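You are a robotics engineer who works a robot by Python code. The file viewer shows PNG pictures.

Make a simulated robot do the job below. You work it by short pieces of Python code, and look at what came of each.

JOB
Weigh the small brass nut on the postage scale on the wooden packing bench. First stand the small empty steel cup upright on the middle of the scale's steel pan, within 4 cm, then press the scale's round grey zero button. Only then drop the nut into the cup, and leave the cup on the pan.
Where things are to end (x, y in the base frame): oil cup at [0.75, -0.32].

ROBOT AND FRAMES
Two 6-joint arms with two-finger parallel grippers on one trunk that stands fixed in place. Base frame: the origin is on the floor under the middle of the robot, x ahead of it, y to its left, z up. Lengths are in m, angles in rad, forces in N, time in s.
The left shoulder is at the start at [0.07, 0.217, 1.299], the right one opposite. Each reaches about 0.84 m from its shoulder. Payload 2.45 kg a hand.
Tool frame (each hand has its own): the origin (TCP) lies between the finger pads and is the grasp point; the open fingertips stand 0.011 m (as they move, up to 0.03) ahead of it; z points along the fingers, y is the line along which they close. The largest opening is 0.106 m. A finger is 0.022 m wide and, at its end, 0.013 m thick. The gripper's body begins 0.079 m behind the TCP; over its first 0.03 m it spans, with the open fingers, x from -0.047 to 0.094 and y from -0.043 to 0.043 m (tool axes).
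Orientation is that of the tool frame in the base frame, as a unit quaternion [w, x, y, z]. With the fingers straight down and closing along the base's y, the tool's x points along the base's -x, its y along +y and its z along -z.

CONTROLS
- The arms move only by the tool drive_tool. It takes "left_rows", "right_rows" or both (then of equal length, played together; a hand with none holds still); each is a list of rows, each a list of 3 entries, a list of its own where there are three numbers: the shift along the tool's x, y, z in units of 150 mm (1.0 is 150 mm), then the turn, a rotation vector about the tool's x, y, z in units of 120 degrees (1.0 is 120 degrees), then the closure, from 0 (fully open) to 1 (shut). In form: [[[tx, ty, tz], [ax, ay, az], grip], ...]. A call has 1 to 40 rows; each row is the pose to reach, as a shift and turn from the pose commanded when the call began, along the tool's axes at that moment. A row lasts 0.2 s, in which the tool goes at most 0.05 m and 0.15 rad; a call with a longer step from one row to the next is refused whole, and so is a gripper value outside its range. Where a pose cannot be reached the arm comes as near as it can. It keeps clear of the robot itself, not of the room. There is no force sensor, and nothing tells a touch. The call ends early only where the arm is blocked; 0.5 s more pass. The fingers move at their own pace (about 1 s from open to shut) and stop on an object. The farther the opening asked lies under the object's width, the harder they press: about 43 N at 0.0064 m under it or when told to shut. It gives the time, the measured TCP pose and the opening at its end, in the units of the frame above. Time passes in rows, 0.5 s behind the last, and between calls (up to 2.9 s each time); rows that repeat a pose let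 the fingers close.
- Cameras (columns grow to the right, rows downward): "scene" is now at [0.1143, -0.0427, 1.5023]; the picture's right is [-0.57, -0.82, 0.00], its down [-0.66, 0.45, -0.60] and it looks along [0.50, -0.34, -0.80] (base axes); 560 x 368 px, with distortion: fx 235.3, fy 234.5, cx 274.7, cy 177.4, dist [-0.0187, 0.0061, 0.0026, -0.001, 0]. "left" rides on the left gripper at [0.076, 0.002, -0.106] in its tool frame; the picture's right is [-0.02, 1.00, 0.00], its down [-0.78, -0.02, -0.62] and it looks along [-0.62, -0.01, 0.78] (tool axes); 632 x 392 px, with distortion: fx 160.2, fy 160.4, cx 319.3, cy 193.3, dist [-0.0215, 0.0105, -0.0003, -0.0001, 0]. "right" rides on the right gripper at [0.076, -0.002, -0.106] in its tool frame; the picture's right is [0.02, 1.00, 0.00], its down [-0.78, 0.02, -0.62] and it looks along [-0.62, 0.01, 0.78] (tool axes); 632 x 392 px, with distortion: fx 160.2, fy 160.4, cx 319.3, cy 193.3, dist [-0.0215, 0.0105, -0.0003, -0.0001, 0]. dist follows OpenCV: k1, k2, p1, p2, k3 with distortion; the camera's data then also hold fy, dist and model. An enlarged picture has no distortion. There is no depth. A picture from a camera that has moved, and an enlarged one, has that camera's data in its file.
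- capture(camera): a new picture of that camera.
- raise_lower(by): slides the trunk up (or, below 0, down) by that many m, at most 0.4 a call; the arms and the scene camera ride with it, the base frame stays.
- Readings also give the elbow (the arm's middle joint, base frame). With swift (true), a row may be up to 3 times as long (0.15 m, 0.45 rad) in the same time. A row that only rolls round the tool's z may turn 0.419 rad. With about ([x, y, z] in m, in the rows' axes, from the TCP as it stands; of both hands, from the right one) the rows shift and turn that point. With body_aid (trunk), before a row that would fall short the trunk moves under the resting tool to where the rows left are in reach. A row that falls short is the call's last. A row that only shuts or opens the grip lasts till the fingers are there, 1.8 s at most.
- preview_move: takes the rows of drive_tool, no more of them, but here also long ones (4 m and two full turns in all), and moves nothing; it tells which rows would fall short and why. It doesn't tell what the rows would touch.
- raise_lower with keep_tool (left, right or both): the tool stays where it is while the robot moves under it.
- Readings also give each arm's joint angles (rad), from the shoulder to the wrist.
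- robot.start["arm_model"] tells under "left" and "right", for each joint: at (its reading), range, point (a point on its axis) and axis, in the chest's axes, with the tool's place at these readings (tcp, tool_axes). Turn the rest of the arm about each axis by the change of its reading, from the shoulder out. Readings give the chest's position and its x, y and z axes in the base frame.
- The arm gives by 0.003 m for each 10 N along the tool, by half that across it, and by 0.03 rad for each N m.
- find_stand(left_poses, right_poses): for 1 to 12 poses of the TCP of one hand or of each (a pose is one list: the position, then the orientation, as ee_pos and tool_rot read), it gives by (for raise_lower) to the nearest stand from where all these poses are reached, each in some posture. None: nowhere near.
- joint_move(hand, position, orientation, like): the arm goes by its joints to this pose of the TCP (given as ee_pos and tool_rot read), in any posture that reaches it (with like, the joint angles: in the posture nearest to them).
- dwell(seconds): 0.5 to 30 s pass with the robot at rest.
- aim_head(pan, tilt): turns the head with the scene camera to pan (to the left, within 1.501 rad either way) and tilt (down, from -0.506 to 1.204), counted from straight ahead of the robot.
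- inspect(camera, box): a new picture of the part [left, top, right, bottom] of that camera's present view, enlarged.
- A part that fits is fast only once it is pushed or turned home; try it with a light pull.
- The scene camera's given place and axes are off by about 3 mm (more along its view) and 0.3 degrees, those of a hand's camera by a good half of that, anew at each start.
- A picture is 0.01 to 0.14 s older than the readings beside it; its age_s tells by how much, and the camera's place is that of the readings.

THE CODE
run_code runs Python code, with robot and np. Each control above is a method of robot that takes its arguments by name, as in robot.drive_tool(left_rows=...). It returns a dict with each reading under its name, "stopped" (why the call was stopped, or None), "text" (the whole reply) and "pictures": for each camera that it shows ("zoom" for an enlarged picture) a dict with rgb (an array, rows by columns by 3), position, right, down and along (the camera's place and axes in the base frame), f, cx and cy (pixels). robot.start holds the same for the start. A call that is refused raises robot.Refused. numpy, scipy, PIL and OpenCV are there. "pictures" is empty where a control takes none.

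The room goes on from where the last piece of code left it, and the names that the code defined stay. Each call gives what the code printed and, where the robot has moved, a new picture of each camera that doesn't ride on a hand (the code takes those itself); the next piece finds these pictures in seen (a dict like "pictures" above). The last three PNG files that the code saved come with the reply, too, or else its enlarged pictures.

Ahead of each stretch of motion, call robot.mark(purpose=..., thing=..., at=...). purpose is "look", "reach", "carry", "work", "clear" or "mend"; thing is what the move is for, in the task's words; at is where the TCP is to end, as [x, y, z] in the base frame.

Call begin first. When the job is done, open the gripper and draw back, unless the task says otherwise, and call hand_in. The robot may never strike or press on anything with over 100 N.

Request:
begin()

```text
The code runs in /workdir/runs/start0.
t: 0.0
left_ee_pos: [0.4023, 0.3362, 1.1997]
left_tool_rot: [0.001, 0.0, 1.0, -0.001]
left_grip_width: 0.1061
left_joint angles: [-0.01, 2.368, 0.0, 2.059, 2.302, -1.218, 0.356]
left_elbow: [0.1033, 0.4248, 1.5097]
right_ee_pos: [0.382, -0.4163, 1.218]
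right_tool_rot: [0.0, 0.0, 1.0, 0.0]
right_grip_width: 0.1061
right_joint angles: [0.367, 1.662, 0.0, 1.97, 1.801, -1.871, 0.417]
right_elbow: [0.0907, -0.5123, 1.3353]
trunk travel left (down, up): [-0.771, 0.169]
chest position: [0.0016, -0.0007, 1.2978]
chest axes: [[1.0, 0.0, -0.002], [0.0, 1.0, 0.0004], [0.002, -0.0004, 1.0]]
head pan, tilt: [-0.6, 0.922]
at 0 s; pictures: scene
```

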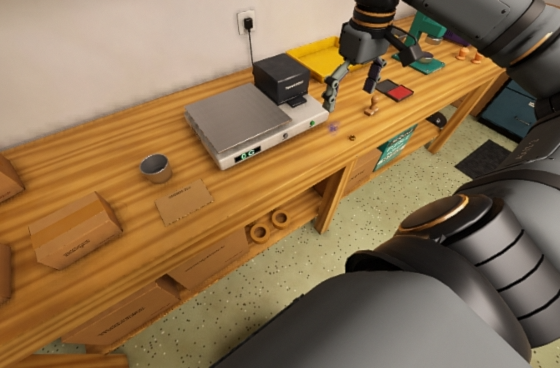

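```python
import numpy as np, cv2
from PIL import Image
print(robot.start.keys())
for k,v in robot.start.items():
    if k not in ('pictures','text'): print(k,v)
P0=robot.start['pictures']['scene']
print({k:v for k,v in P0.items() if k!='rgb'})
def save(p,name,scale=1):
    im=Image.fromarray(p['rgb'] if isinstance(p,dict) else p)
    if scale!=1: im=im.resize((int(im.width*scale),int(im.height*scale)),Image.LANCZOS)
    im.save(name)
r=robot.inspect(camera='scene',box=[170,50,370,180]); Z1=r['pictures']['zoom']; print(r['text']); print({k:v for k,v in Z1.items() if k!='rgb'}, Z1['rgb'].shape)
save(Z1,'z1.png')
r=robot.inspect(camera='scene',box=[120,135,210,195]); Z2=r['pictures']['zoom']; save(Z2,'z2.png')
r=robot.inspect(camera='scene',box=[300,100,390,160]); Z3=r['pictures']['zoom']; save(Z3,'z3.png')
```

```text
dict_keys(['stopped', 'text', 't', 'left_ee_pos', 'left_tool_rot', 'left_grip_width', 'left_joint angles', 'left_elbow', 'right_ee_pos', 'right_tool_rot', 'right_grip_width', 'right_joint angles', 'right_elbow', 'trunk travel left (down, up)', 'chest position', 'chest axes', 'head pan, tilt', 'pictures', 'arm_model'])
stopped None
t 0.0
left_ee_pos [0.4023, 0.3362, 1.1997]
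left_tool_rot [0.001, 0.0, 1.0, -0.001]
left_grip_width 0.1061
left_joint angles [-0.01, 2.368, 0.0, 2.059, 2.302, -1.218, 0.356]
left_elbow [0.1033, 0.4248, 1.5097]
right_ee_pos [0.382, -0.4163, 1.218]
right_tool_rot [0.0, 0.0, 1.0, 0.0]
right_grip_width 0.1061
right_joint angles [0.367, 1.662, 0.0, 1.97, 1.801, -1.871, 0.417]
right_elbow [0.0907, -0.5123, 1.3353]
trunk travel left (down, up) [-0.771, 0.169]
chest position [0.0016, -0.0007, 1.2978]
chest axes [[1.0, 0.0, -0.002], [0.0, 1.0, 0.0004], [0.002, -0.0004, 1.0]]
head pan, tilt [-0.6, 0.922]
arm_model {'left': {'at': [-0.00995, 2.36806, 0.0, 2.05896, 2.30191, -1.21824, 0.35657], 'range': [[-1.15192, 2.96706], [-0.40143, 2.56563], [0.0, 0.0], [0.03491, 2.51327], [-2.86234, 2.86234], [-2.00713, 0.95993], [-3.00197, 3.00197]], 'point': [[0.0674, 0.1482, 0.0005], [0.0674, 0.2172, 0.0005], [0.0679, 0.2796, 0.0643], [0.0987, 0.4252, 0.2131], [0.2036, 0.4096, 0.1963], [0.3966, 0.3378, 0.1212], [0.3968, 0.3378, 0.0663]], 'axis': [[0.0, -1.0, 0.0004], [1.0, 0.0, -0.008], [0.0, 0.0, 0.0], [-0.0056, 0.7152, -0.6989], [-0.8805, 0.3278, 0.3424], [-0.3491, -0.9371, -0.0007], [-0.0031, 0.0004, 1.0]], 'slides': [False, False, False, False, False, False, False], 'tcp': [0.3973, 0.3377, -0.0957], 'tool_axes': [[-1.0, 0.0, -0.0031], [0.0, 1.0, -0.0004], [0.0031, -0.0004, -1.0]]}, 'right': {'at': [0.36704, 1.66208, 0.0, 1.96995, 1.80048, -1.87187, 0.41713], 'range': [[-1.15192, 2.96706], [-0.40143, 2.56563], [0.0, 0.0], [0.03491, 2.51327], [-2.86234, 2.86234], [-2.00713, 0.95993], [-3.00197, 3.00197]], 'point': [[0.0674, -0.1471, 0.0006], [0.0674, -0.2162, 0.0007], [0.0645, -0.3051, 0.0083], [0.0852, -0.5125, 0.0367], [0.185, -0.4997, 0.0741], [0.3762, -0.4149, 0.1396], [0.3764, -0.4149, 0.0846]], 'axis': [[0.0, -1.0, 0.0004], [-0.9327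, -0.0001, -0.3606], [0.0, 0.0, 0.0], [-0.3591, 0.0915, 0.9288], [0.8722, 0.3871, 0.2991], [0.4052, -0.9142, 0.0016], [0.0032, -0.0004, -1.0]], 'slides': [False, False, False, False, False, False, False], 'tcp': [0.3769, -0.4149, -0.0774], 'tool_axes': [[-1.0, -0.0001, -0.0032], [-0.0001, 1.0, -0.0004], [0.0032, -0.0004, -1.0]]}}
{'position': array([ 0.1143, -0.0427,  1.5023]), 'right': array([-5.655e-01, -8.248e-01,  8.000e-04]), 'down': array([-0.6578,  0.4504, -0.6037]), 'along': array([ 0.4976, -0.3419, -0.7972]), 'f': 235.3, 'cx': 274.7, 'cy': 177.4, 'fy': 234.5, 'dist': array([-0.0187,  0.0061,  0.0026, -0.001 ,  0.    ]), 'model': 'radial', 'age_s': 0.028}
2.77 times; it has an f, cx and cy of its own
{'position': array([ 0.1143, -0.0427,  1.5023]), 'right': array([-5.655e-01, -8.248e-01,  8.000e-04]), 'down': array([-0.6578,  0.4504, -0.6037]), 'along': array([ 0.4976, -0.3419, -0.7972]), 'f': 652.1, 'cx': 292.5, 'cy': 360.3, 'age_s': 0.028} (369, 560, 3)
at 0 s; pictures: z1.png, z2.png, z3.png
```

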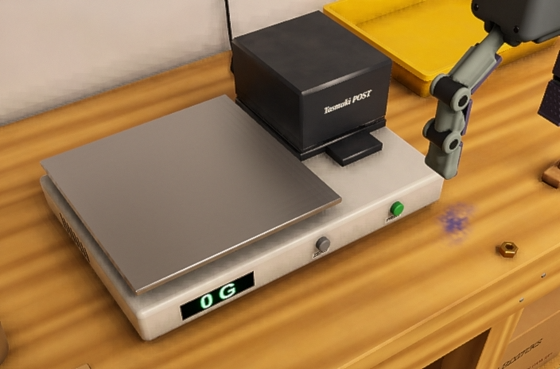

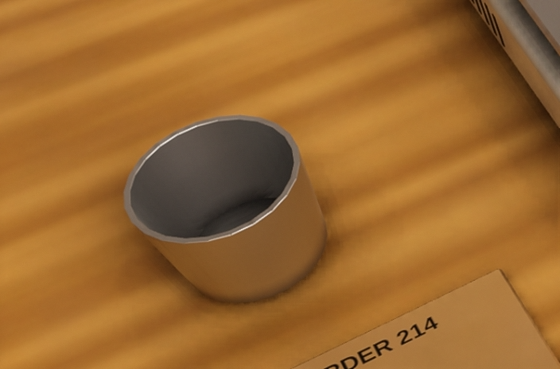

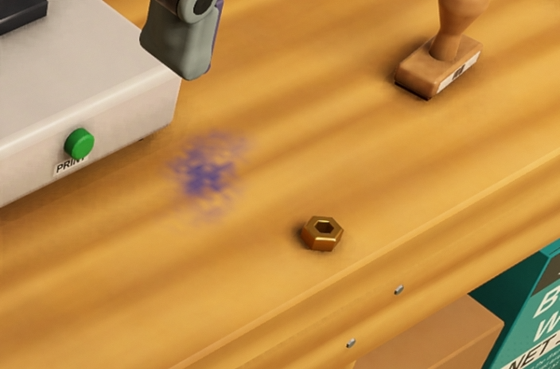

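```python
R0=robot.capture(camera='right')['pictures']['right']; L0=robot.capture(camera='left')['pictures']['left']
for p in (R0,L0): print({k:v for k,v in p.items() if k!='rgb'})
save(R0,'r0.png',2); save(L0,'l0.png',2); save(P0,'s0.png',2)
```

```text
{'position': array([ 0.3053, -0.4181,  1.3253]), 'right': array([-0.0209,  0.9998, -0.0011]), 'down': array([0.7834, 0.017 , 0.6213]), 'along': array([ 0.6211,  0.0122, -0.7836]), 'f': 160.2, 'cx': 319.3, 'cy': 193.3, 'fy': 160.4, 'dist': array([-0.0215,  0.0105, -0.0003, -0.0001,  0.    ]), 'model': 'radial', 'age_s': 0.016}
{'position': array([0.3267, 0.3381, 1.3051]), 'right': array([ 2.220e-02,  9.998e-01, -6.000e-04]), 'down': array([ 0.7842, -0.017 ,  0.6203]), 'along': array([ 0.62  , -0.0143, -0.7844]), 'f': 160.2, 'cx': 319.3, 'cy': 193.3, 'fy': 160.4, 'dist': array([-0.0215,  0.0105, -0.0003, -0.0001,  0.    ]), 'model': 'radial', 'age_s': 0.02}
at 0 s; pictures: r0.png, l0.png, s0.png
```

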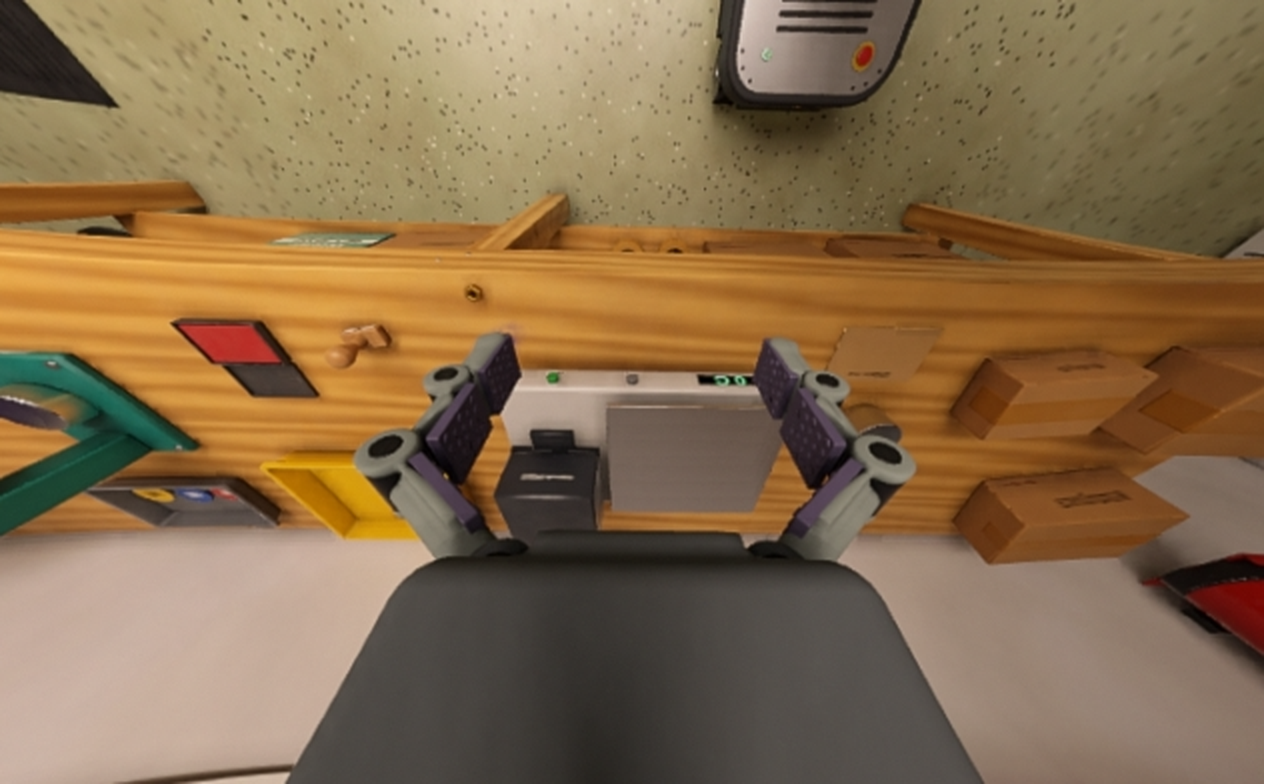

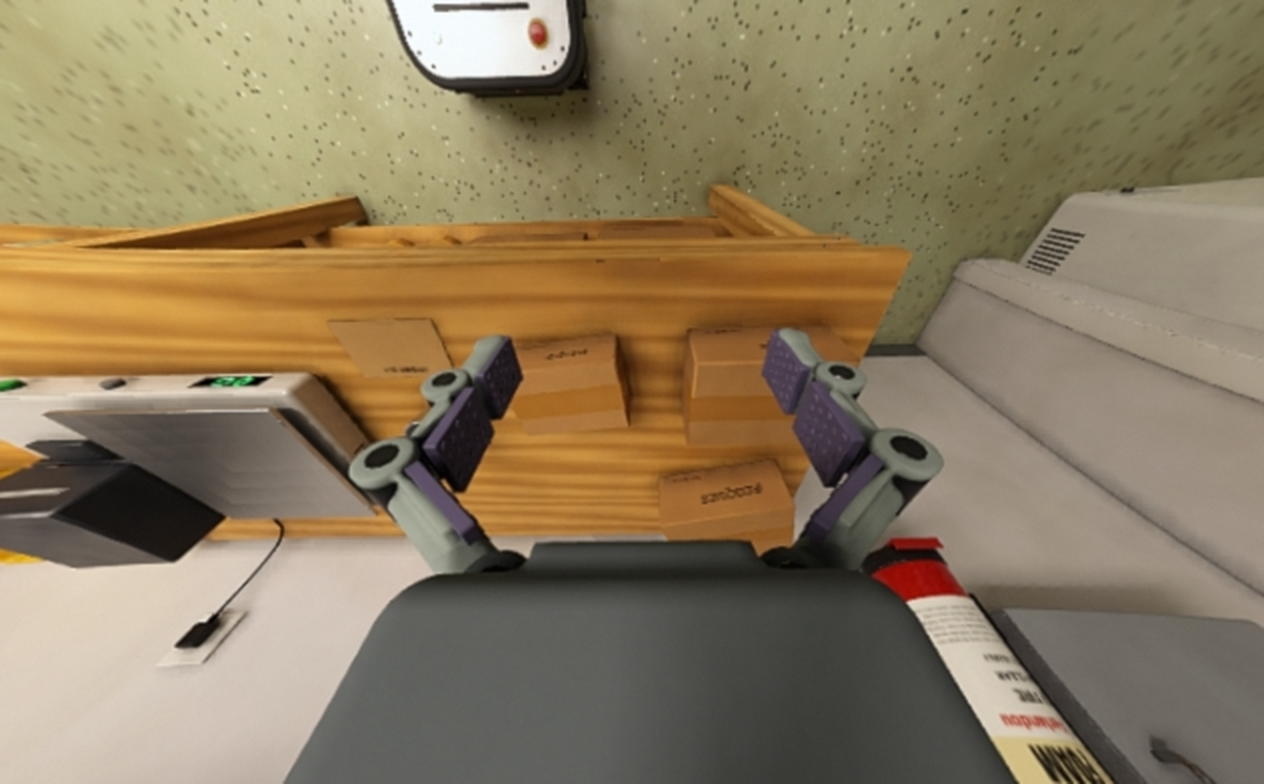

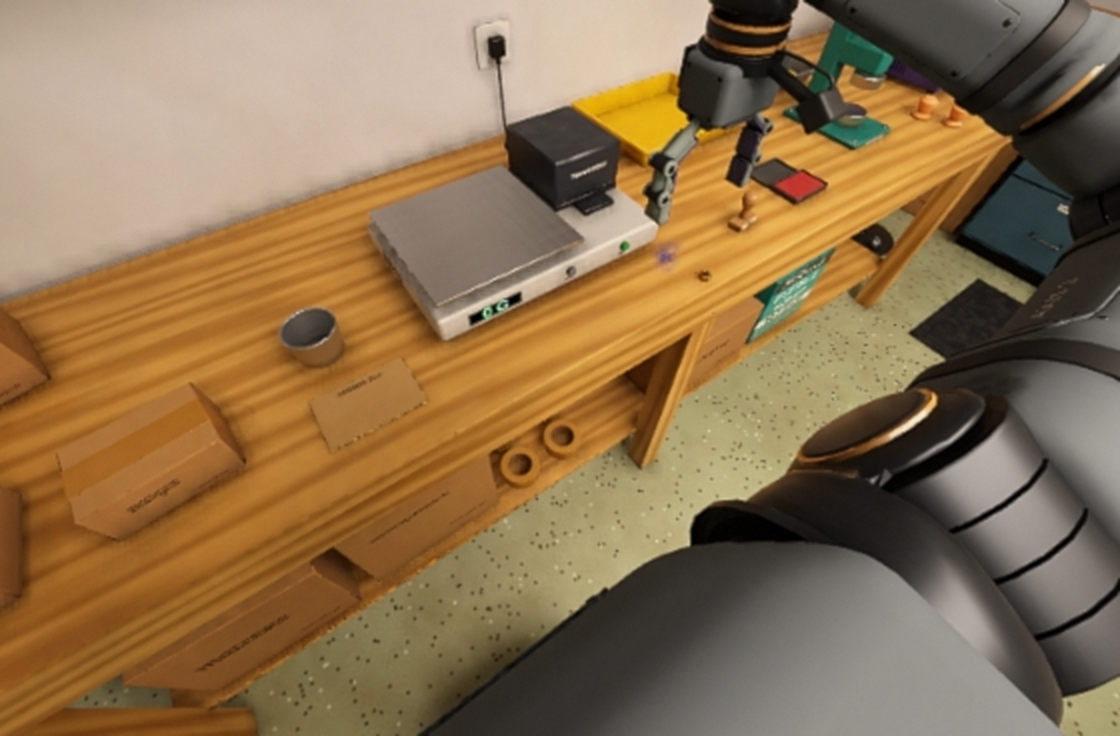

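```python
def zoom(cam,box,name=None,scale=1):
    z=robot.inspect(camera=cam,box=box)['pictures']['zoom']
    if name: save(z,name,scale)
    return z
def ray(p,u,v):
    if 'dist' in p and p.get('dist') is not None:
        K=np.array([[p['f'],0,p['cx']],[0,p.get('fy',p['f']),p['cy']],[0,0,1]])
        x,y=cv2.undistortPoints(np.array([[[u,v]]],float),K,np.array(p['dist'],float))[0,0]
    else:
        x=(u-p['cx'])/p['f']; y=(v-p['cy'])/p['f']
    d=np.array(p['along'])+x*np.array(p['right'])+y*np.array(p['down'])
    return np.array(p['position'],float), d/np.linalg.norm(d)
def onz(p,u,v,z):
    o,d=ray(p,u,v); return o+d*(z-o[2])/d[2]
def tri(*obs):
    A=np.zeros((3,3)); b=np.zeros(3); rs=[ray(*o) for o in obs]
    for o,d in rs:
        M=np.eye(3)-np.outer(d,d); A+=M; b+=M@o
    X=np.linalg.solve(A,b)
    return X,[round(float(np.linalg.norm(np.cross(X-o,d))),4) for o,d in rs]
def proj(p,X):
    X=np.array(X,float)-p['position']; c=np.array([X@p['right'],X@p['down'],X@p['along']])
    if 'dist' in p and p.get('dist') is not None:
        K=np.array([[p['f'],0,p['cx']],[0,p.get('fy',p['f']),p['cy']],[0,0,1]])
        return cv2.projectPoints(c[None],np.zeros(3),np.zeros(3),K,np.array(p['dist'],float))[0][0,0]
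    return np.array([p['cx']+p['f']*c[0]/c[2],p['cy']+p['f']*c[1]/c[2]])
np.set_printoptions(precision=4,suppress=True)
RZ1=zoom('right',[205,125,295,181],'a.png',2)
RZ2=zoom('right',[255,170,405,263],'b.png',2)
RZ3=zoom('right',[390,150,490,235],'c.png',2)
print(RZ1['rgb'].shape,RZ2['rgb'].shape,RZ3['rgb'].shape)
```

```text
(389, 632, 3) (389, 632, 3) (389, 632, 3)
at 0 s; pictures: a.png, b.png, c.png
```

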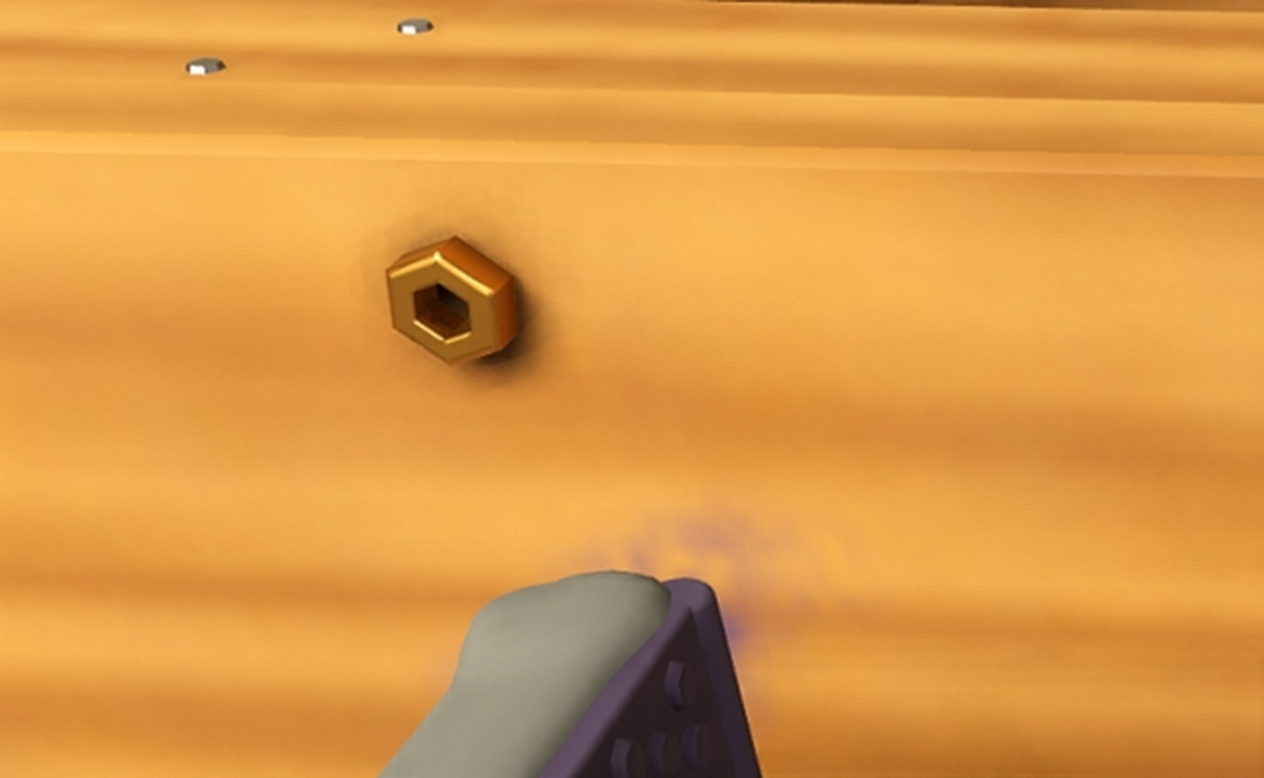

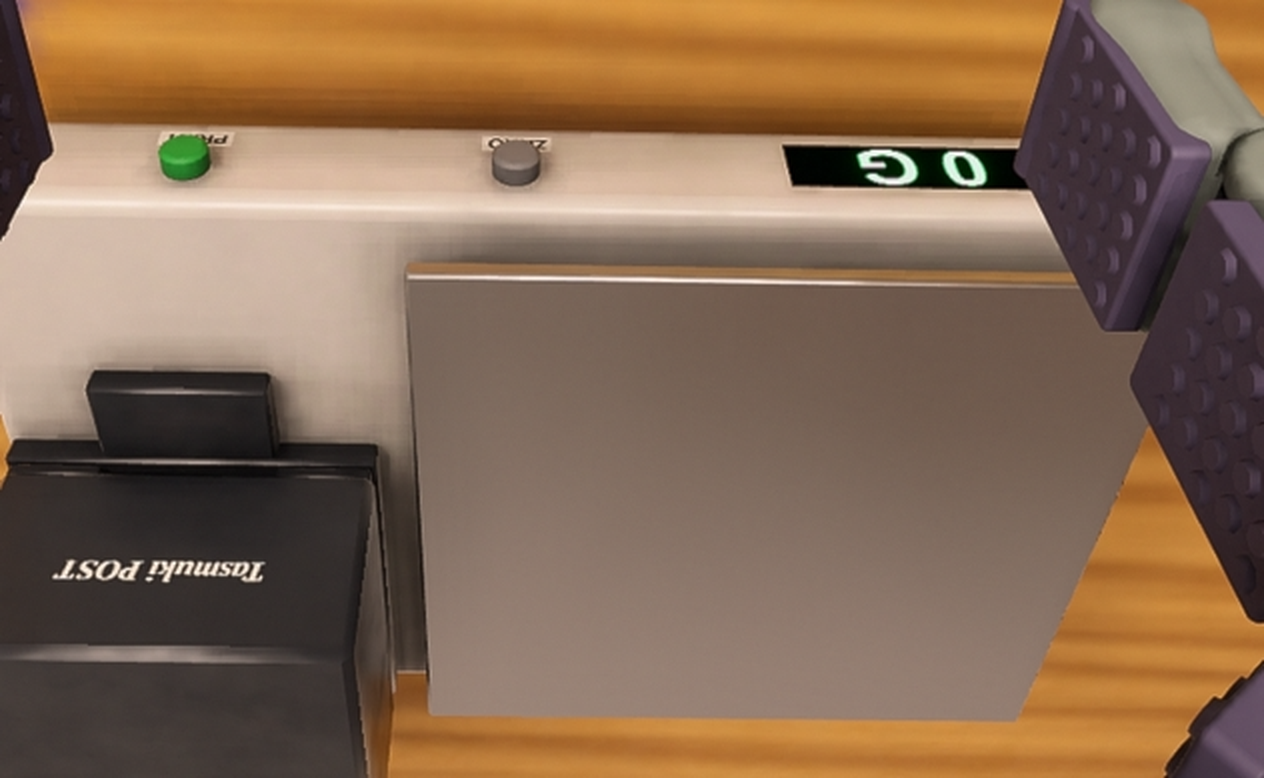

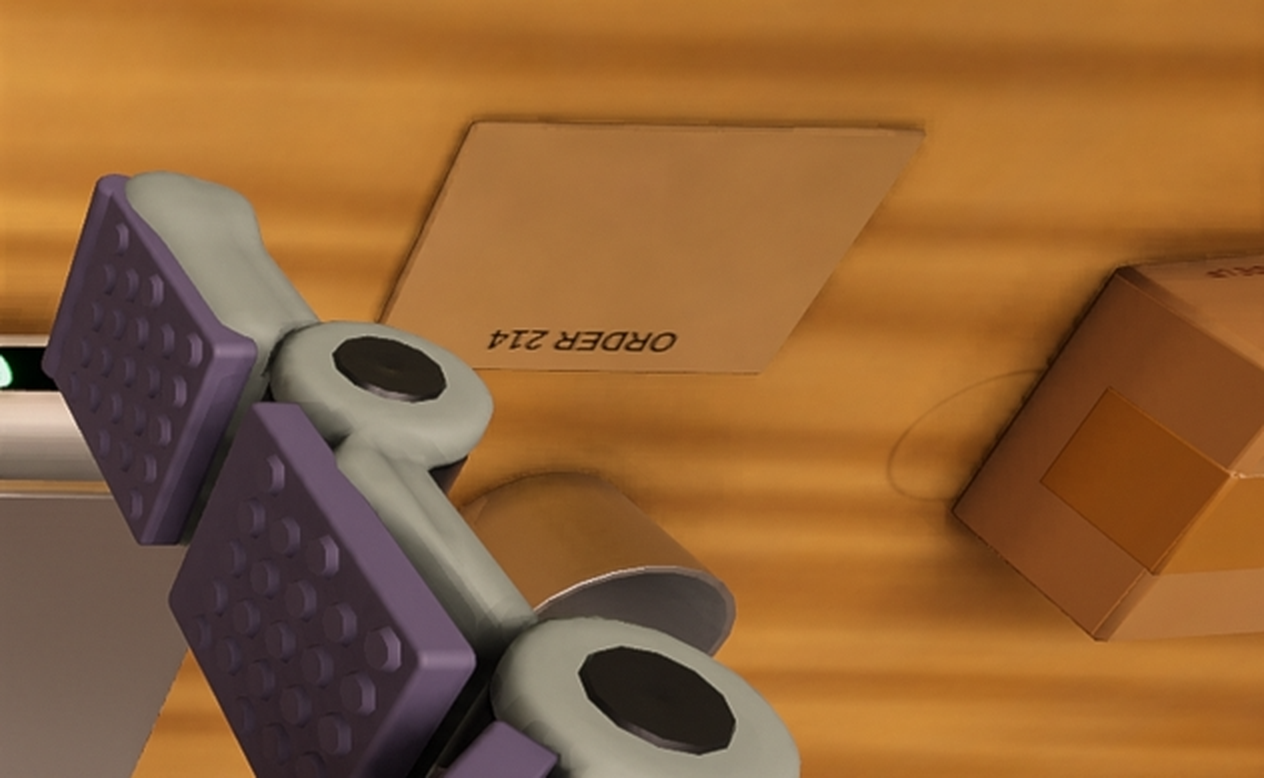

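```python
SZb=zoom('scene',[255,105,345,165],'a.png',2)
SZc=zoom('scene',[135,145,235,235],'b.png',2)
LZ=zoom('left',[0,150,220,290],'c.png',2)
```

```text
at 0 s; pictures: a.png, b.png, c.png
```

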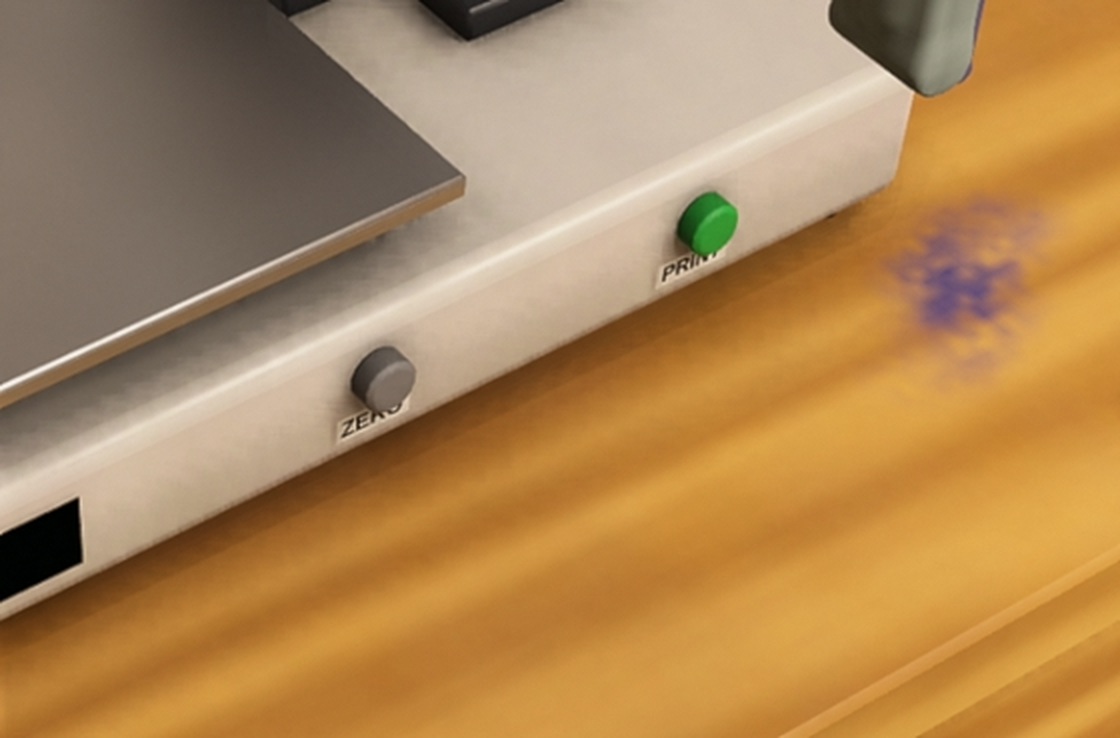

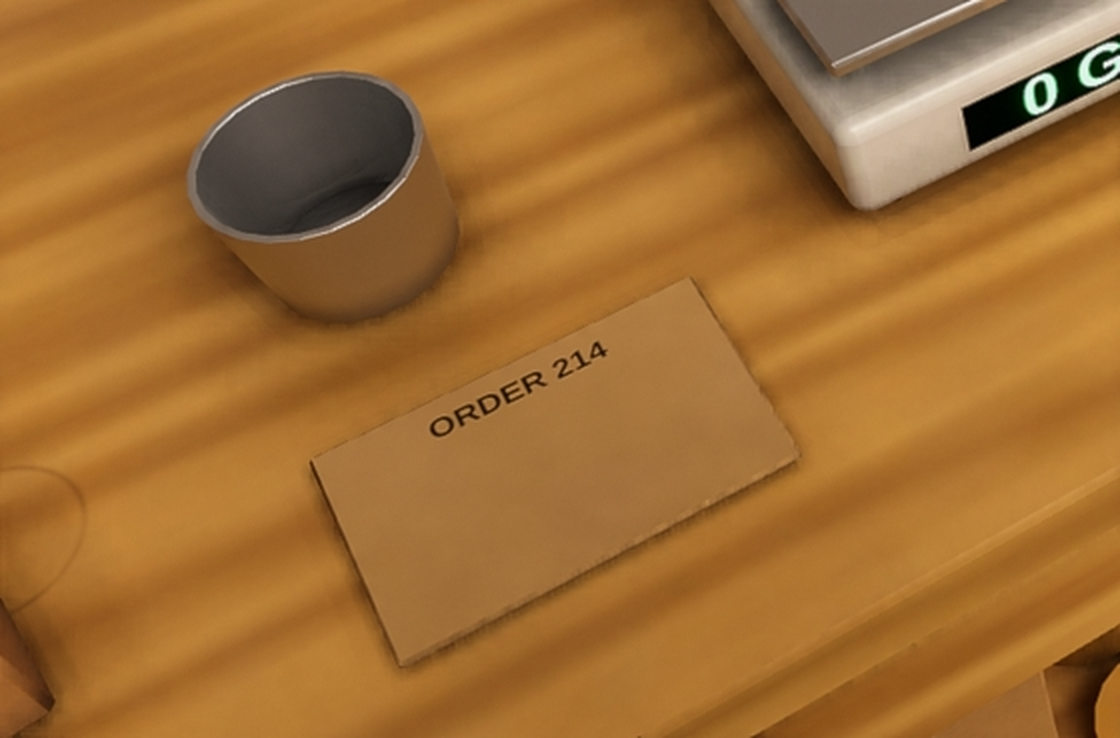

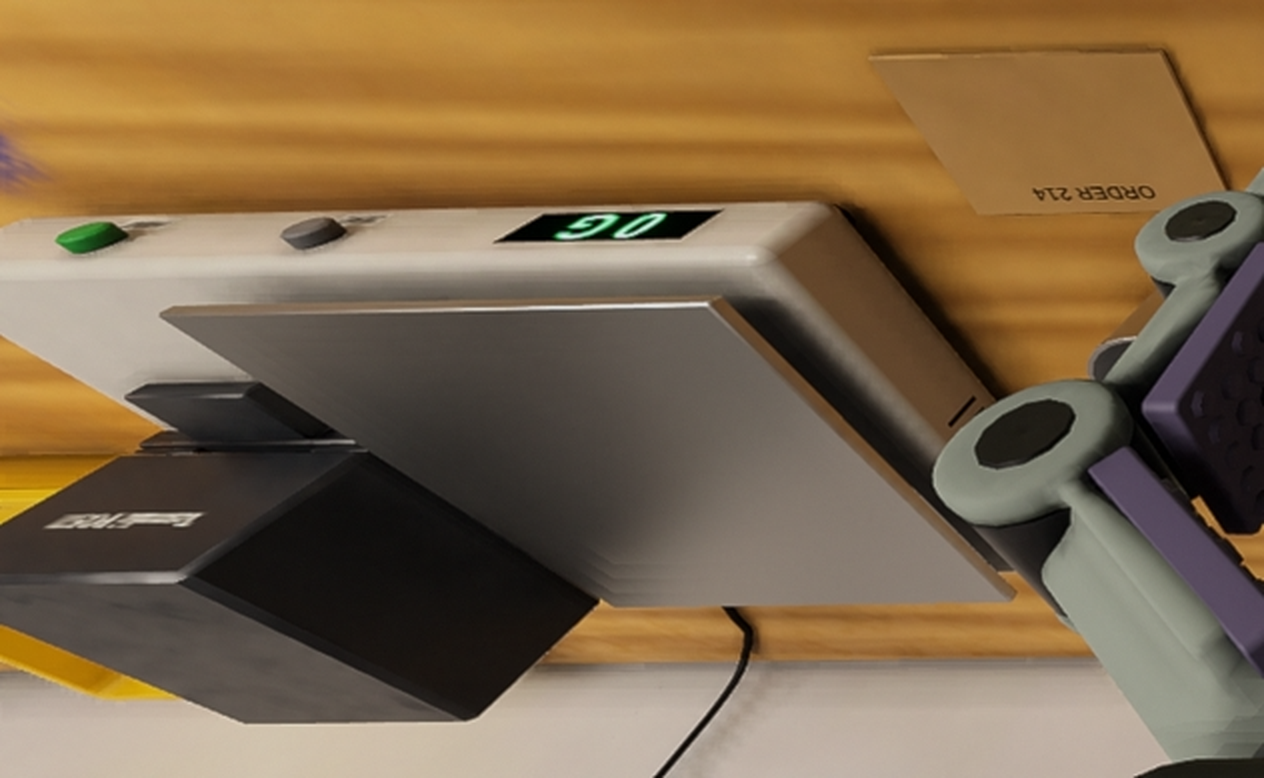

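```python
h=lambda p,U,V:(p,U/2-0.25,V/2-0.25)
print('card near-right',tri(h(SZc,798,455),h(RZ3,472,124),h(LZ,870,57)))
print('card near-left',tri(h(SZc,401,661),h(RZ3,924,131),h(LZ,1163,50)))
print('card far-left',tri(h(SZc,312,461),h(RZ3,760,373)))
print('card far-right',tri(h(SZc,691,279),h(LZ,979,214)))
print('pan near-right',tri(h(SZb,464,177),h(RZ2,408,277),h(LZ,161,316)))
print('pan near-left',tri(h(SZc,836,66),h(LZ,711,305)))
print('pan far-left',tri((Z1,40,161),h(RZ2,1017,720),h(LZ,1010,600)))
print('pan far-right',tri((Z1,226,95),h(RZ2,430,714),h(LZ,610,606)))
print('zero face',tri(h(SZb,390,385),h(RZ2,516,155),h(LZ,311,229)))
print('green face',tri(h(SZb,714,229),h(RZ2,184,150),h(LZ,88,234)))
print('nut top',tri((Z3,323,227),h(RZ1,443,311)))
```

```text
card near-right (array([ 0.5225, -0.1046,  0.8985]), [0.0022, 0.0018, 0.002])
card near-left (array([0.5224, 0.044 , 0.8987]), [0.0023, 0.0012, 0.0022])
card far-left (array([0.6243, 0.0464, 0.8957]), [0.0003, 0.0003])
card far-right (array([ 0.6177, -0.1026,  0.9015]), [0.0004, 0.0004])
pan near-right (array([ 0.613 , -0.458 ,  0.9825]), [0.0007, 0.0009, 0.0003])
pan near-left (array([ 0.6124, -0.1793,  0.9816]), [0.0002, 0.0002])
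pan far-left (array([ 0.8906, -0.1794,  0.9821]), [0.0017, 0.0011, 0.0024])
pan far-right (array([ 0.8891, -0.4587,  0.983 ]), [0.0008, 0.0015, 0.0014])
zero face (array([ 0.5946, -0.4216,  0.9365]), [0.0005, 0.0006, 0.0005])
green face (array([ 0.5946, -0.5418,  0.9369]), [0.0006, 0.0006, 0.0002])
nut top (array([ 0.4832, -0.6442,  0.9023]), [0.0005, 0.0005])
at 0 s; pictures: none, as the robot has not moved
```

```python
print('disp bottom right',tri(h(SZb,82,563),h(RZ2,783,144),h(LZ,543,213)))
print('disp top right',tri(h(SZb,78,498),h(RZ2,791,186),h(LZ,495,242)))
print('disp bottom left',tri(h(SZc,970,150),h(LZ,722,211)))
print('disp top left',tri(h(SZc,963,107),h(LZ,683,238)))
save(Z2,'a.png',2)
SZn=zoom('scene',[332,122,372,152],'b.png',2)
LZc=zoom('left',[180,190,240,230],'c.png',2)
```

```text
disp bottom right (array([ 0.6002, -0.3206,  0.9185]), [0.0013, 0.0012, 0.0011])
disp top right (array([ 0.6013, -0.3211,  0.9428]), [0.0011, 0.0012, 0.0012])
disp bottom left (array([ 0.5984, -0.2188,  0.9212]), [0.0003, 0.0003])
disp top left (array([ 0.6001, -0.2203,  0.9435]), [0.0009, 0.0009])
at 0 s; pictures: a.png, b.png, c.png
```

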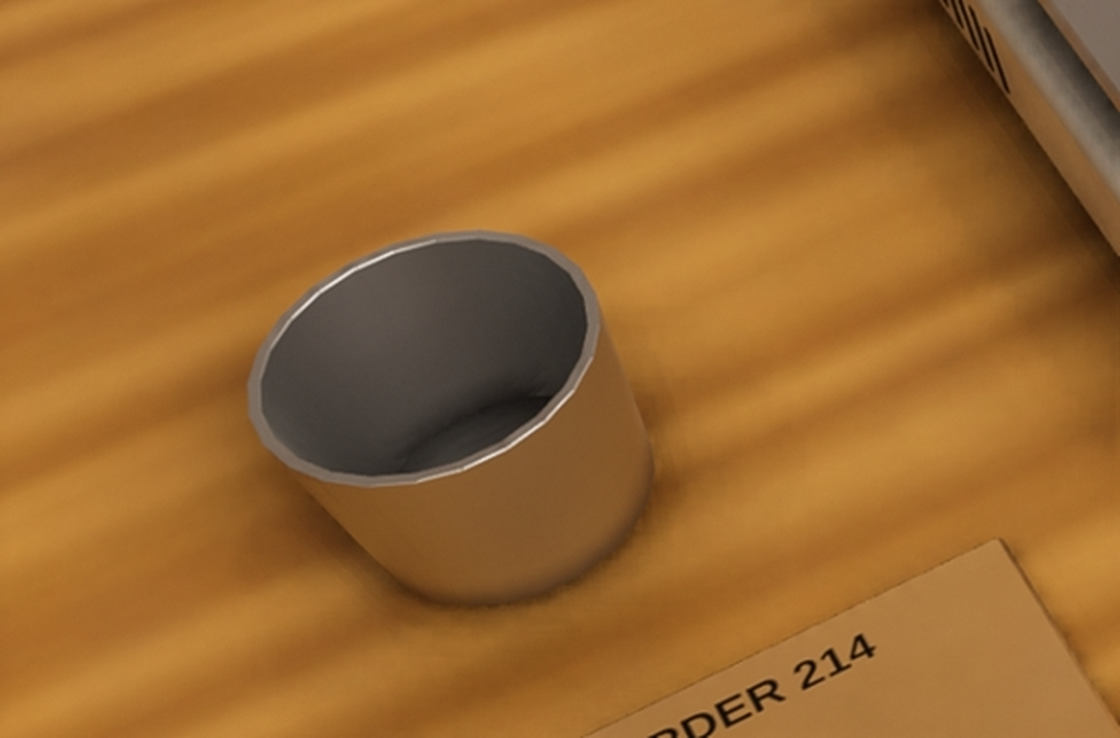

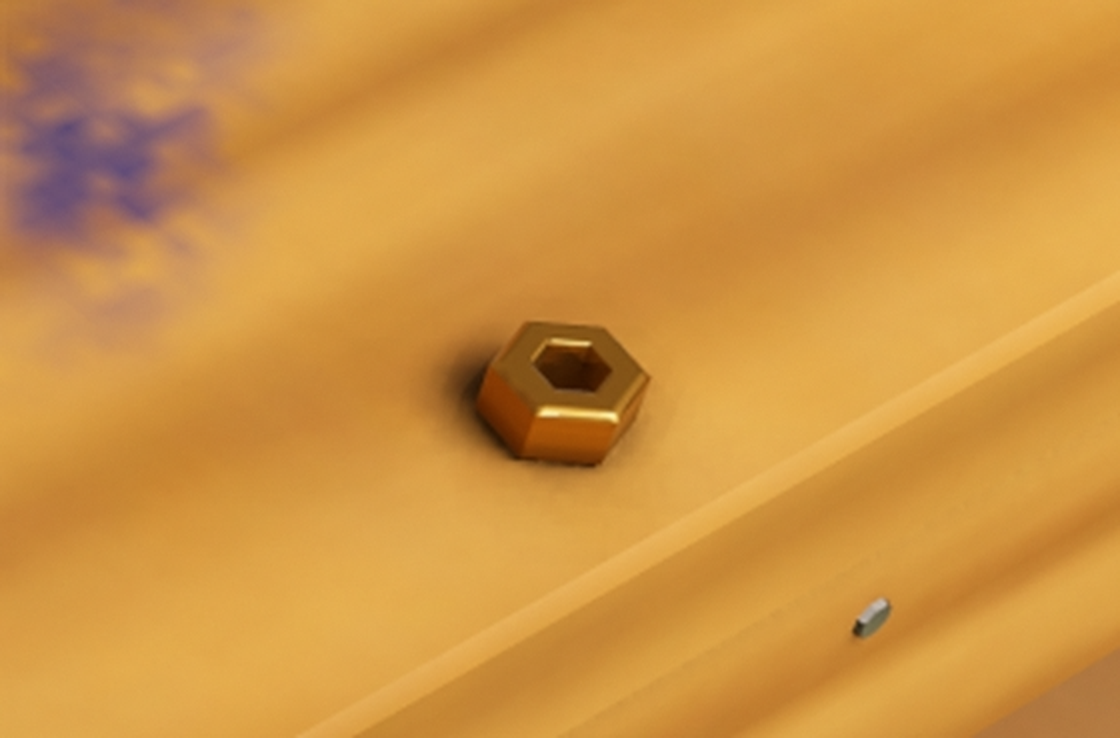

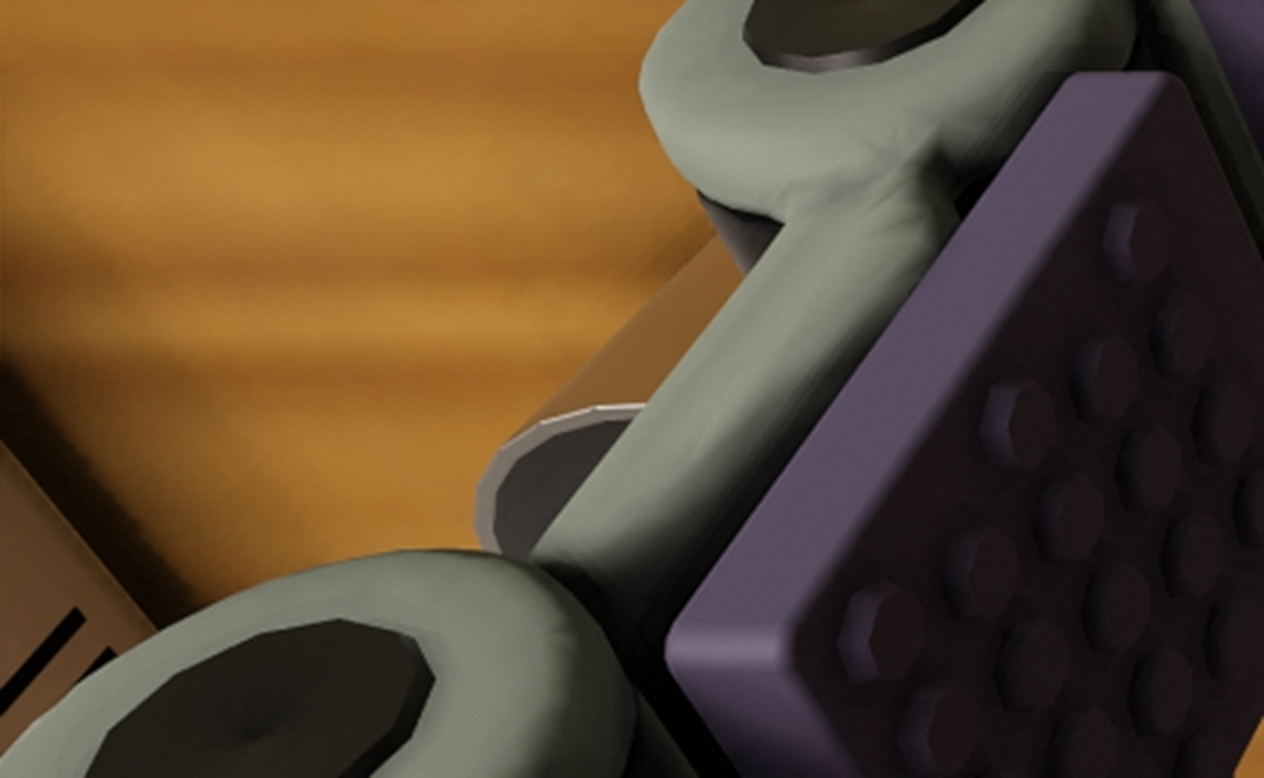

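```python
from scipy.optimize import least_squares
rim=[h(Z2,*q) for q in [(248,385),(252,420),(272,452),(310,477),(360,487),(410,484),(465,470),(520,440),(565,400),(595,355),(602,315),(594,280),(568,252),(525,236),(480,231),(430,236),(375,254),(320,283),(280,320),(257,355)]]
rim+=[h(RZ3,*q) for q in [(560,593),(620,571),(665,566),(705,575),(730,597),(735,620),(722,648)]]
rim+=[h(LZc,*q) for q in [(640,404),(595,406),(540,420),(497,449),(476,490),(477,530)]]
base=[h(Z2,*q) for q in [(405,585),(440,602),(490,606),(540,596),(590,570),(630,532),(652,485)]]+[h(RZ3,*q) for q in [(480,497),(520,478),(560,473),(600,480)]]
def res(x):
    cx,cy,zt,r,zb,rb=x
    return [np.linalg.norm(onz(*o,zt)[:2]-[cx,cy])-r for o in rim]+[np.linalg.norm(onz(*o,zb)[:2]-[cx,cy])-rb for o in base]
s=least_squares(res,[0.68,0,0.96,0.04,0.895,0.035]); print(s.x,np.round(s.fun,4))
top_s=[(527,321),(603,325),(650,377),(618,419),(538,414),(491,366)]
top_r=[(437,255),(496,291),(499,346),(450,365),(393,328),(388,273)]
print('nut centre',tri(h(SZn,571,364),h(RZ1,443,311)))
for z in (0.903,0.906):
  print([onz(*h(SZn,*q),z)[:2] for q in top_s]); print([onz(*h(RZ1,*q),z)[:2] for q in top_r])
print('screw',tri(h(SZn,873,620),h(RZ1,206,64)))
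print('nut bottom corner', tri(h(SZn,601,464),h(RZ1,456,236)), tri(h(SZn,520,458),h(RZ1,515,280)),tri(h(SZn,476,408),h(RZ1,517,333)))
print('nut top corner', tri(h(SZn,618,419),h(RZ1,437,255)), tri(h(SZn,538,414),h(RZ1,496,291)),tri(h(SZn,491,366),h(RZ1,499,346)))
```

```text
[ 0.7079 -0.0033  0.956   0.0424  0.8972  0.0351] [ 0.0009  0.0006  0.0003  0.0004  0.0001 -0.0002 -0.0003 -0.0011 -0.0015
 -0.001  -0.0009 -0.0002  0.0001 -0.0006 -0.0006 -0.0005 -0.0006  0.0003
  0.0006  0.0009  0.     -0.0004 -0.0008 -0.0021 -0.0024 -0.0014 -0.0007
  0.0017  0.0021  0.0024  0.0022  0.0017  0.0011  0.0011  0.001   0.0007
  0.0006 -0.0001 -0.0006 -0.0008  0.0002  0.0003 -0.0011 -0.0013]
nut centre (array([ 0.4823, -0.6433,  0.9041]), [0.0006, 0.0006])
[array([ 0.4929, -0.6459]), array([ 0.4857, -0.6549]), array([ 0.4735, -0.6524]), array([ 0.4698, -0.6416]), array([ 0.4774, -0.6325]), array([ 0.4889, -0.6342])]
[array([ 0.4719, -0.6415]), array([ 0.479, -0.632]), array([ 0.4904, -0.6347]), array([ 0.4947, -0.6458]), array([ 0.4871, -0.6548]), array([ 0.4758, -0.6522])]
[array([ 0.491 , -0.6429]), array([ 0.4838, -0.6518]), array([ 0.4717, -0.6493]), array([ 0.468 , -0.6386]), array([ 0.4756, -0.6295]), array([ 0.487 , -0.6312])]
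[array([ 0.4707, -0.6399]), array([ 0.4777, -0.6305]), array([ 0.4891, -0.6332]), array([ 0.4934, -0.6442]), array([ 0.4858, -0.6531]), array([ 0.4745, -0.6506])]
screw (array([ 0.4613, -0.7233,  0.8207]), [0.0007, 0.0007])
nut bottom corner (array([ 0.4711, -0.6421,  0.893 ]), [0.0008, 0.0008]) (array([ 0.4796, -0.6331,  0.8927]), [0.0012, 0.0012]) (array([ 0.4913, -0.636 ,  0.8922]), [0.001, 0.001])
nut top corner (array([ 0.4713, -0.6422,  0.9022]), [0.001, 0.001]) (array([ 0.4781, -0.6322,  0.9031]), [0.0008, 0.0008]) (array([ 0.4906, -0.6357,  0.9014]), [0.0006, 0.0006])
at 0 s; pictures: none, as the robot has not moved
```

```python
from scipy.spatial.transform import Rotation as Rot, Slerp
def Rq(q): return Rot.from_quat([q[1],q[2],q[3],q[0]])
def qof(R): x,y,z,w=R.as_quat(); return [w,x,y,z]
def RT(tilt,yaw):
    t=np.radians(tilt)
    M=np.array([[-np.cos(t),0,-np.sin(t)],[0,1,0],[np.sin(t),0,-np.cos(t)]]).T
    return Rot.from_euler('z',yaw,degrees=True)*Rot.from_matrix(M)
cmd={'p':np.array(robot.start['right_ee_pos']),'R':Rq(robot.start['right_tool_rot']),'g':0.0}
def rows_of(poses):
    out=[]
    for p,R,g in poses:
        t=cmd['R'].inv().apply(np.array(p)-cmd['p'])/0.15
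        a=(cmd['R'].inv()*R).as_rotvec()/np.radians(120)
        out.append([[float(x) for x in t],[float(x) for x in a],float(g)])
    return out
def bez(ctrl,s):
    c=[np.array(x,float) for x in ctrl]
    while len(c)>1: c=[a*(1-s)+b*s for a,b in zip(c[:-1],c[1:])]
    return c[0]
def ease(n,a=0.25):
    t=np.linspace(0,1,1001); v=np.minimum(1,np.minimum(t,1-t)/a)+0.08; s=np.cumsum(v); s=(s-s[0])/(s[-1]-s[0])
    return np.interp(np.arange(1,n+1)/n,t,s)
def path(ctrl,R0,R1,g0,g1,vmax=0.04,wmax=0.12,rspan=(0,1),gspan=(0,1),nmin=2):
    ss=np.linspace(0,1,400); pts=np.array([bez(ctrl,s) for s in ss]); L=np.r_[0,np.cumsum(np.linalg.norm(np.diff(pts,axis=0),axis=1))]
    sl=Slerp([0,1],Rot.concatenate([R0,R1])); f=lambda e,sp: float(np.clip((e-sp[0])/(sp[1]-sp[0]),0,1))
    for n in range(nmin,60):
        out=[(bez(ctrl,np.interp(e*L[-1],L,ss)),sl(f(e,rspan)),g0+(g1-g0)*f(e,gspan)) for e in ease(n)]
        prev=[(np.array(ctrl[0]),R0,g0)]+out
        if max(np.linalg.norm(b[0]-a[0]) for a,b in zip(prev,out))<=vmax and max((a[1].inv()*b[1]).magnitude() for a,b in zip(prev,out))<=wmax: return out
def go(poses,**kw):
    r=robot.drive_tool(right_rows=rows_of(poses),**kw)
    cmd['p'],cmd['R'],cmd['g']=np.array(poses[-1][0],float),poses[-1][1],poses[-1][2]
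    print(r['text']); print('cmd',cmd['p'],'err',np.array(r['right_ee_pos'])-cmd['p'],'rot err',(Rq(r['right_tool_rot'])*cmd['R'].inv()).as_rotvec())
    return r
def prev(poses): print(robot.preview_move(right_rows=rows_of(poses))['text'])
CUP=np.array([0.708,-0.003,0.936]); Rc=RT(40,10); zc=Rc.apply([0,0,1])
pre=CUP-0.075*zc
p1=path([cmd['p'],[0.47,-0.15,1.19],pre-0.09*zc,pre],cmd['R'],Rc,0,0,rspan=(0,0.85))
print(len(p1),pre)
PAN=np.array([0.751,-0.319,1.023])
prev(p1+[(CUP,Rc,0),(CUP+[0,0,0.13],Rc,0),(PAN+[0,0,0.04],RT(40,0),0),(PAN,RT(40,0),0),(PAN-0.09*RT(40,0).apply([0,0,1]),RT(40,0),0),([0.53,-0.42,1.03],RT(48,0),0),([0.56,-0.4216,0.948],RT(48,0),0),([0.46,-0.62,0.99],RT(15,-12),0),([0.476,-0.642,0.925],RT(15,-12),0),([0.52,-0.55,1.1],RT(20,-12),0),([0.735,-0.319,1.1],RT(32,-8),0),([0.735,-0.319,1.05],RT(32,-8),0)])
```

```text
19 [ 0.6605 -0.0114  0.9935]
right hand would fall short: row 6, 7, 8, 9, 10, 11, 12, 13, 14, 15, 16, 17, 18, 19, 20, 21, 22, 23, 24, 25, 27 (row 6: joint 2 at its end (1 is at the shoulder); short by 0.006 m and 0.0 rad; another posture of the arm reaches the last pose; with body_aid the robot looks for a place from which the rows are in reach)
at 0 s; pictures: scene
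```

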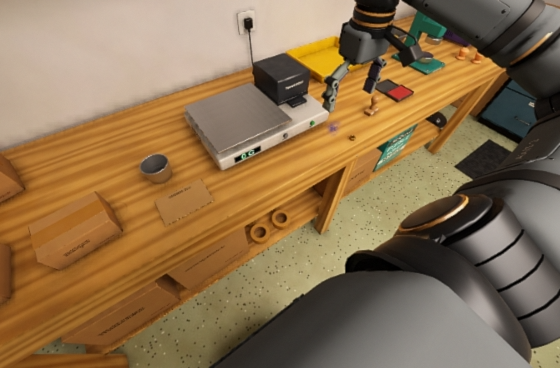

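```python
AM=robot.start['arm_model']; CH=np.array(robot.start['chest position']); CA=np.array(robot.start['chest axes']).T
def fk(q,side='right',dz=0,full=False):
    m=AM[side]; Rm=np.eye(3); t=np.zeros(3); pts=[]
    for i in range(7):
        p=np.array(m['point'][i]); pts.append(Rm@p+t)
        a=np.array(m['axis'][i])
        if np.linalg.norm(a)<1e-6: continue
        Ri=Rot.from_rotvec(a/np.linalg.norm(a)*(q[i]-m['at'][i])).as_matrix()
        t=t+Rm@(p-Ri@p); Rm=Rm@Ri
    P=CH+[0,0,dz]+CA@(Rm@np.array(m['tcp'])+t); R=CA@Rm@np.array(m['tool_axes']).T
    if full: return P,R,[CH+[0,0,dz]+CA@x for x in pts]
    return P,R
idx=[0,1,3,4,5,6]
def ik(p,R,q0,side='right',dz=0,bounded=True):
    rg=np.array(AM[side]['range'])[idx]; Rm=R.as_matrix()
    def f(x):
        q=np.zeros(7); q[idx]=x; P,Rr=fk(q,side,dz)
        return np.r_[P-p,0.2*Rot.from_matrix(Rr@Rm.T).as_rotvec()]
    x0=np.array(q0)[idx]
    s=least_squares(f,np.clip(x0,rg[:,0]+1e-4,rg[:,1]-1e-4),bounds=(rg[:,0],rg[:,1]),max_nfev=60) if bounded else least_squares(f,x0,max_nfev=60)
    q=np.zeros(7); q[idx]=s.x; return q,np.linalg.norm(s.fun)
def allik(p,R,side='right',dz=0,n=30):
    rg=np.array(AM[side]['range']); rs=np.random.RandomState(0); sol=[]
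    for i in range(n):
        q,e=ik(p,R,rs.uniform(rg[:,0],rg[:,1]),side,dz)
        if e<1e-3 and not any(np.abs(q-s).max()<0.05 for s in sol): sol.append(q)
    return sol
q0=np.array(AM['right']['at']); print(fk(q0))
for name,p,R in [('cup',CUP,Rc),('pan',PAN,RT(40,0)),('btn',[0.56,-0.4216,0.948],RT(48,0)),('nut',[0.476,-0.642,0.925],RT(15,-12))]:
    for dz in (0,-0.15):
        print(name,dz,[(np.round(q,2),np.round(fk(q,dz=dz,full=True)[2][3],2)) for q in allik(np.array(p),R,dz=dz,n=16)])
print('left cup',[(np.round(q,2)) for q in allik(CUP,RT(40,-15),'left',n=16)])
```

```text
(array([ 0.3783, -0.4156,  1.2195]), array([[-1.    , -0.0001,  0.0012],
       [-0.0001,  1.    ,  0.    ],
       [-0.0012,  0.    , -1.    ]]))
cup 0 [(array([ 0.64, -0.39,  0.  ,  1.01, -0.34, -0.98,  0.04]), array([ 0.26, -0.1 ,  1.09]))]
cup -0.15 []
pan 0 [(array([ 0.8 ,  0.22,  0.  ,  1.08,  0.23, -1.19, -0.11]), array([ 0.3 , -0.28,  1.12]))]
pan -0.15 [(array([ 1.04,  0.22,  0.  ,  1.14,  0.21, -1.49, -0.09]), array([ 0.33, -0.28,  1.03]))]
btn 0 [(array([-0.12,  0.89,  0.  ,  1.77,  0.72, -0.75,  0.23]), array([ 0.08, -0.45,  1.11])), (array([-0.12,  0.89,  0.  ,  1.77, -2.43,  0.75, -2.92]), array([ 0.08, -0.45,  1.11])), (array([-1.  ,  2.25,  0.  ,  1.77,  2.62,  0.42, -0.39]), array([ 0.24, -0.45,  1.38]))]
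btn -0.15 []
nut 0 [(array([ 0.28,  1.02,  0.  ,  1.04,  1.02, -1.3 , -0.24]), array([ 0.14, -0.47,  1.16]))]
nut -0.15 [(array([ 0.38,  1.23,  0.  ,  1.21,  1.16, -1.56, -0.13]), array([ 0.13, -0.5 ,  1.07]))]
left cup [array([ 0.64, -0.38,  0.  ,  1.01, -0.26, -0.99, -0.07])]
at 0 s; pictures: none, as the robot has not moved
```

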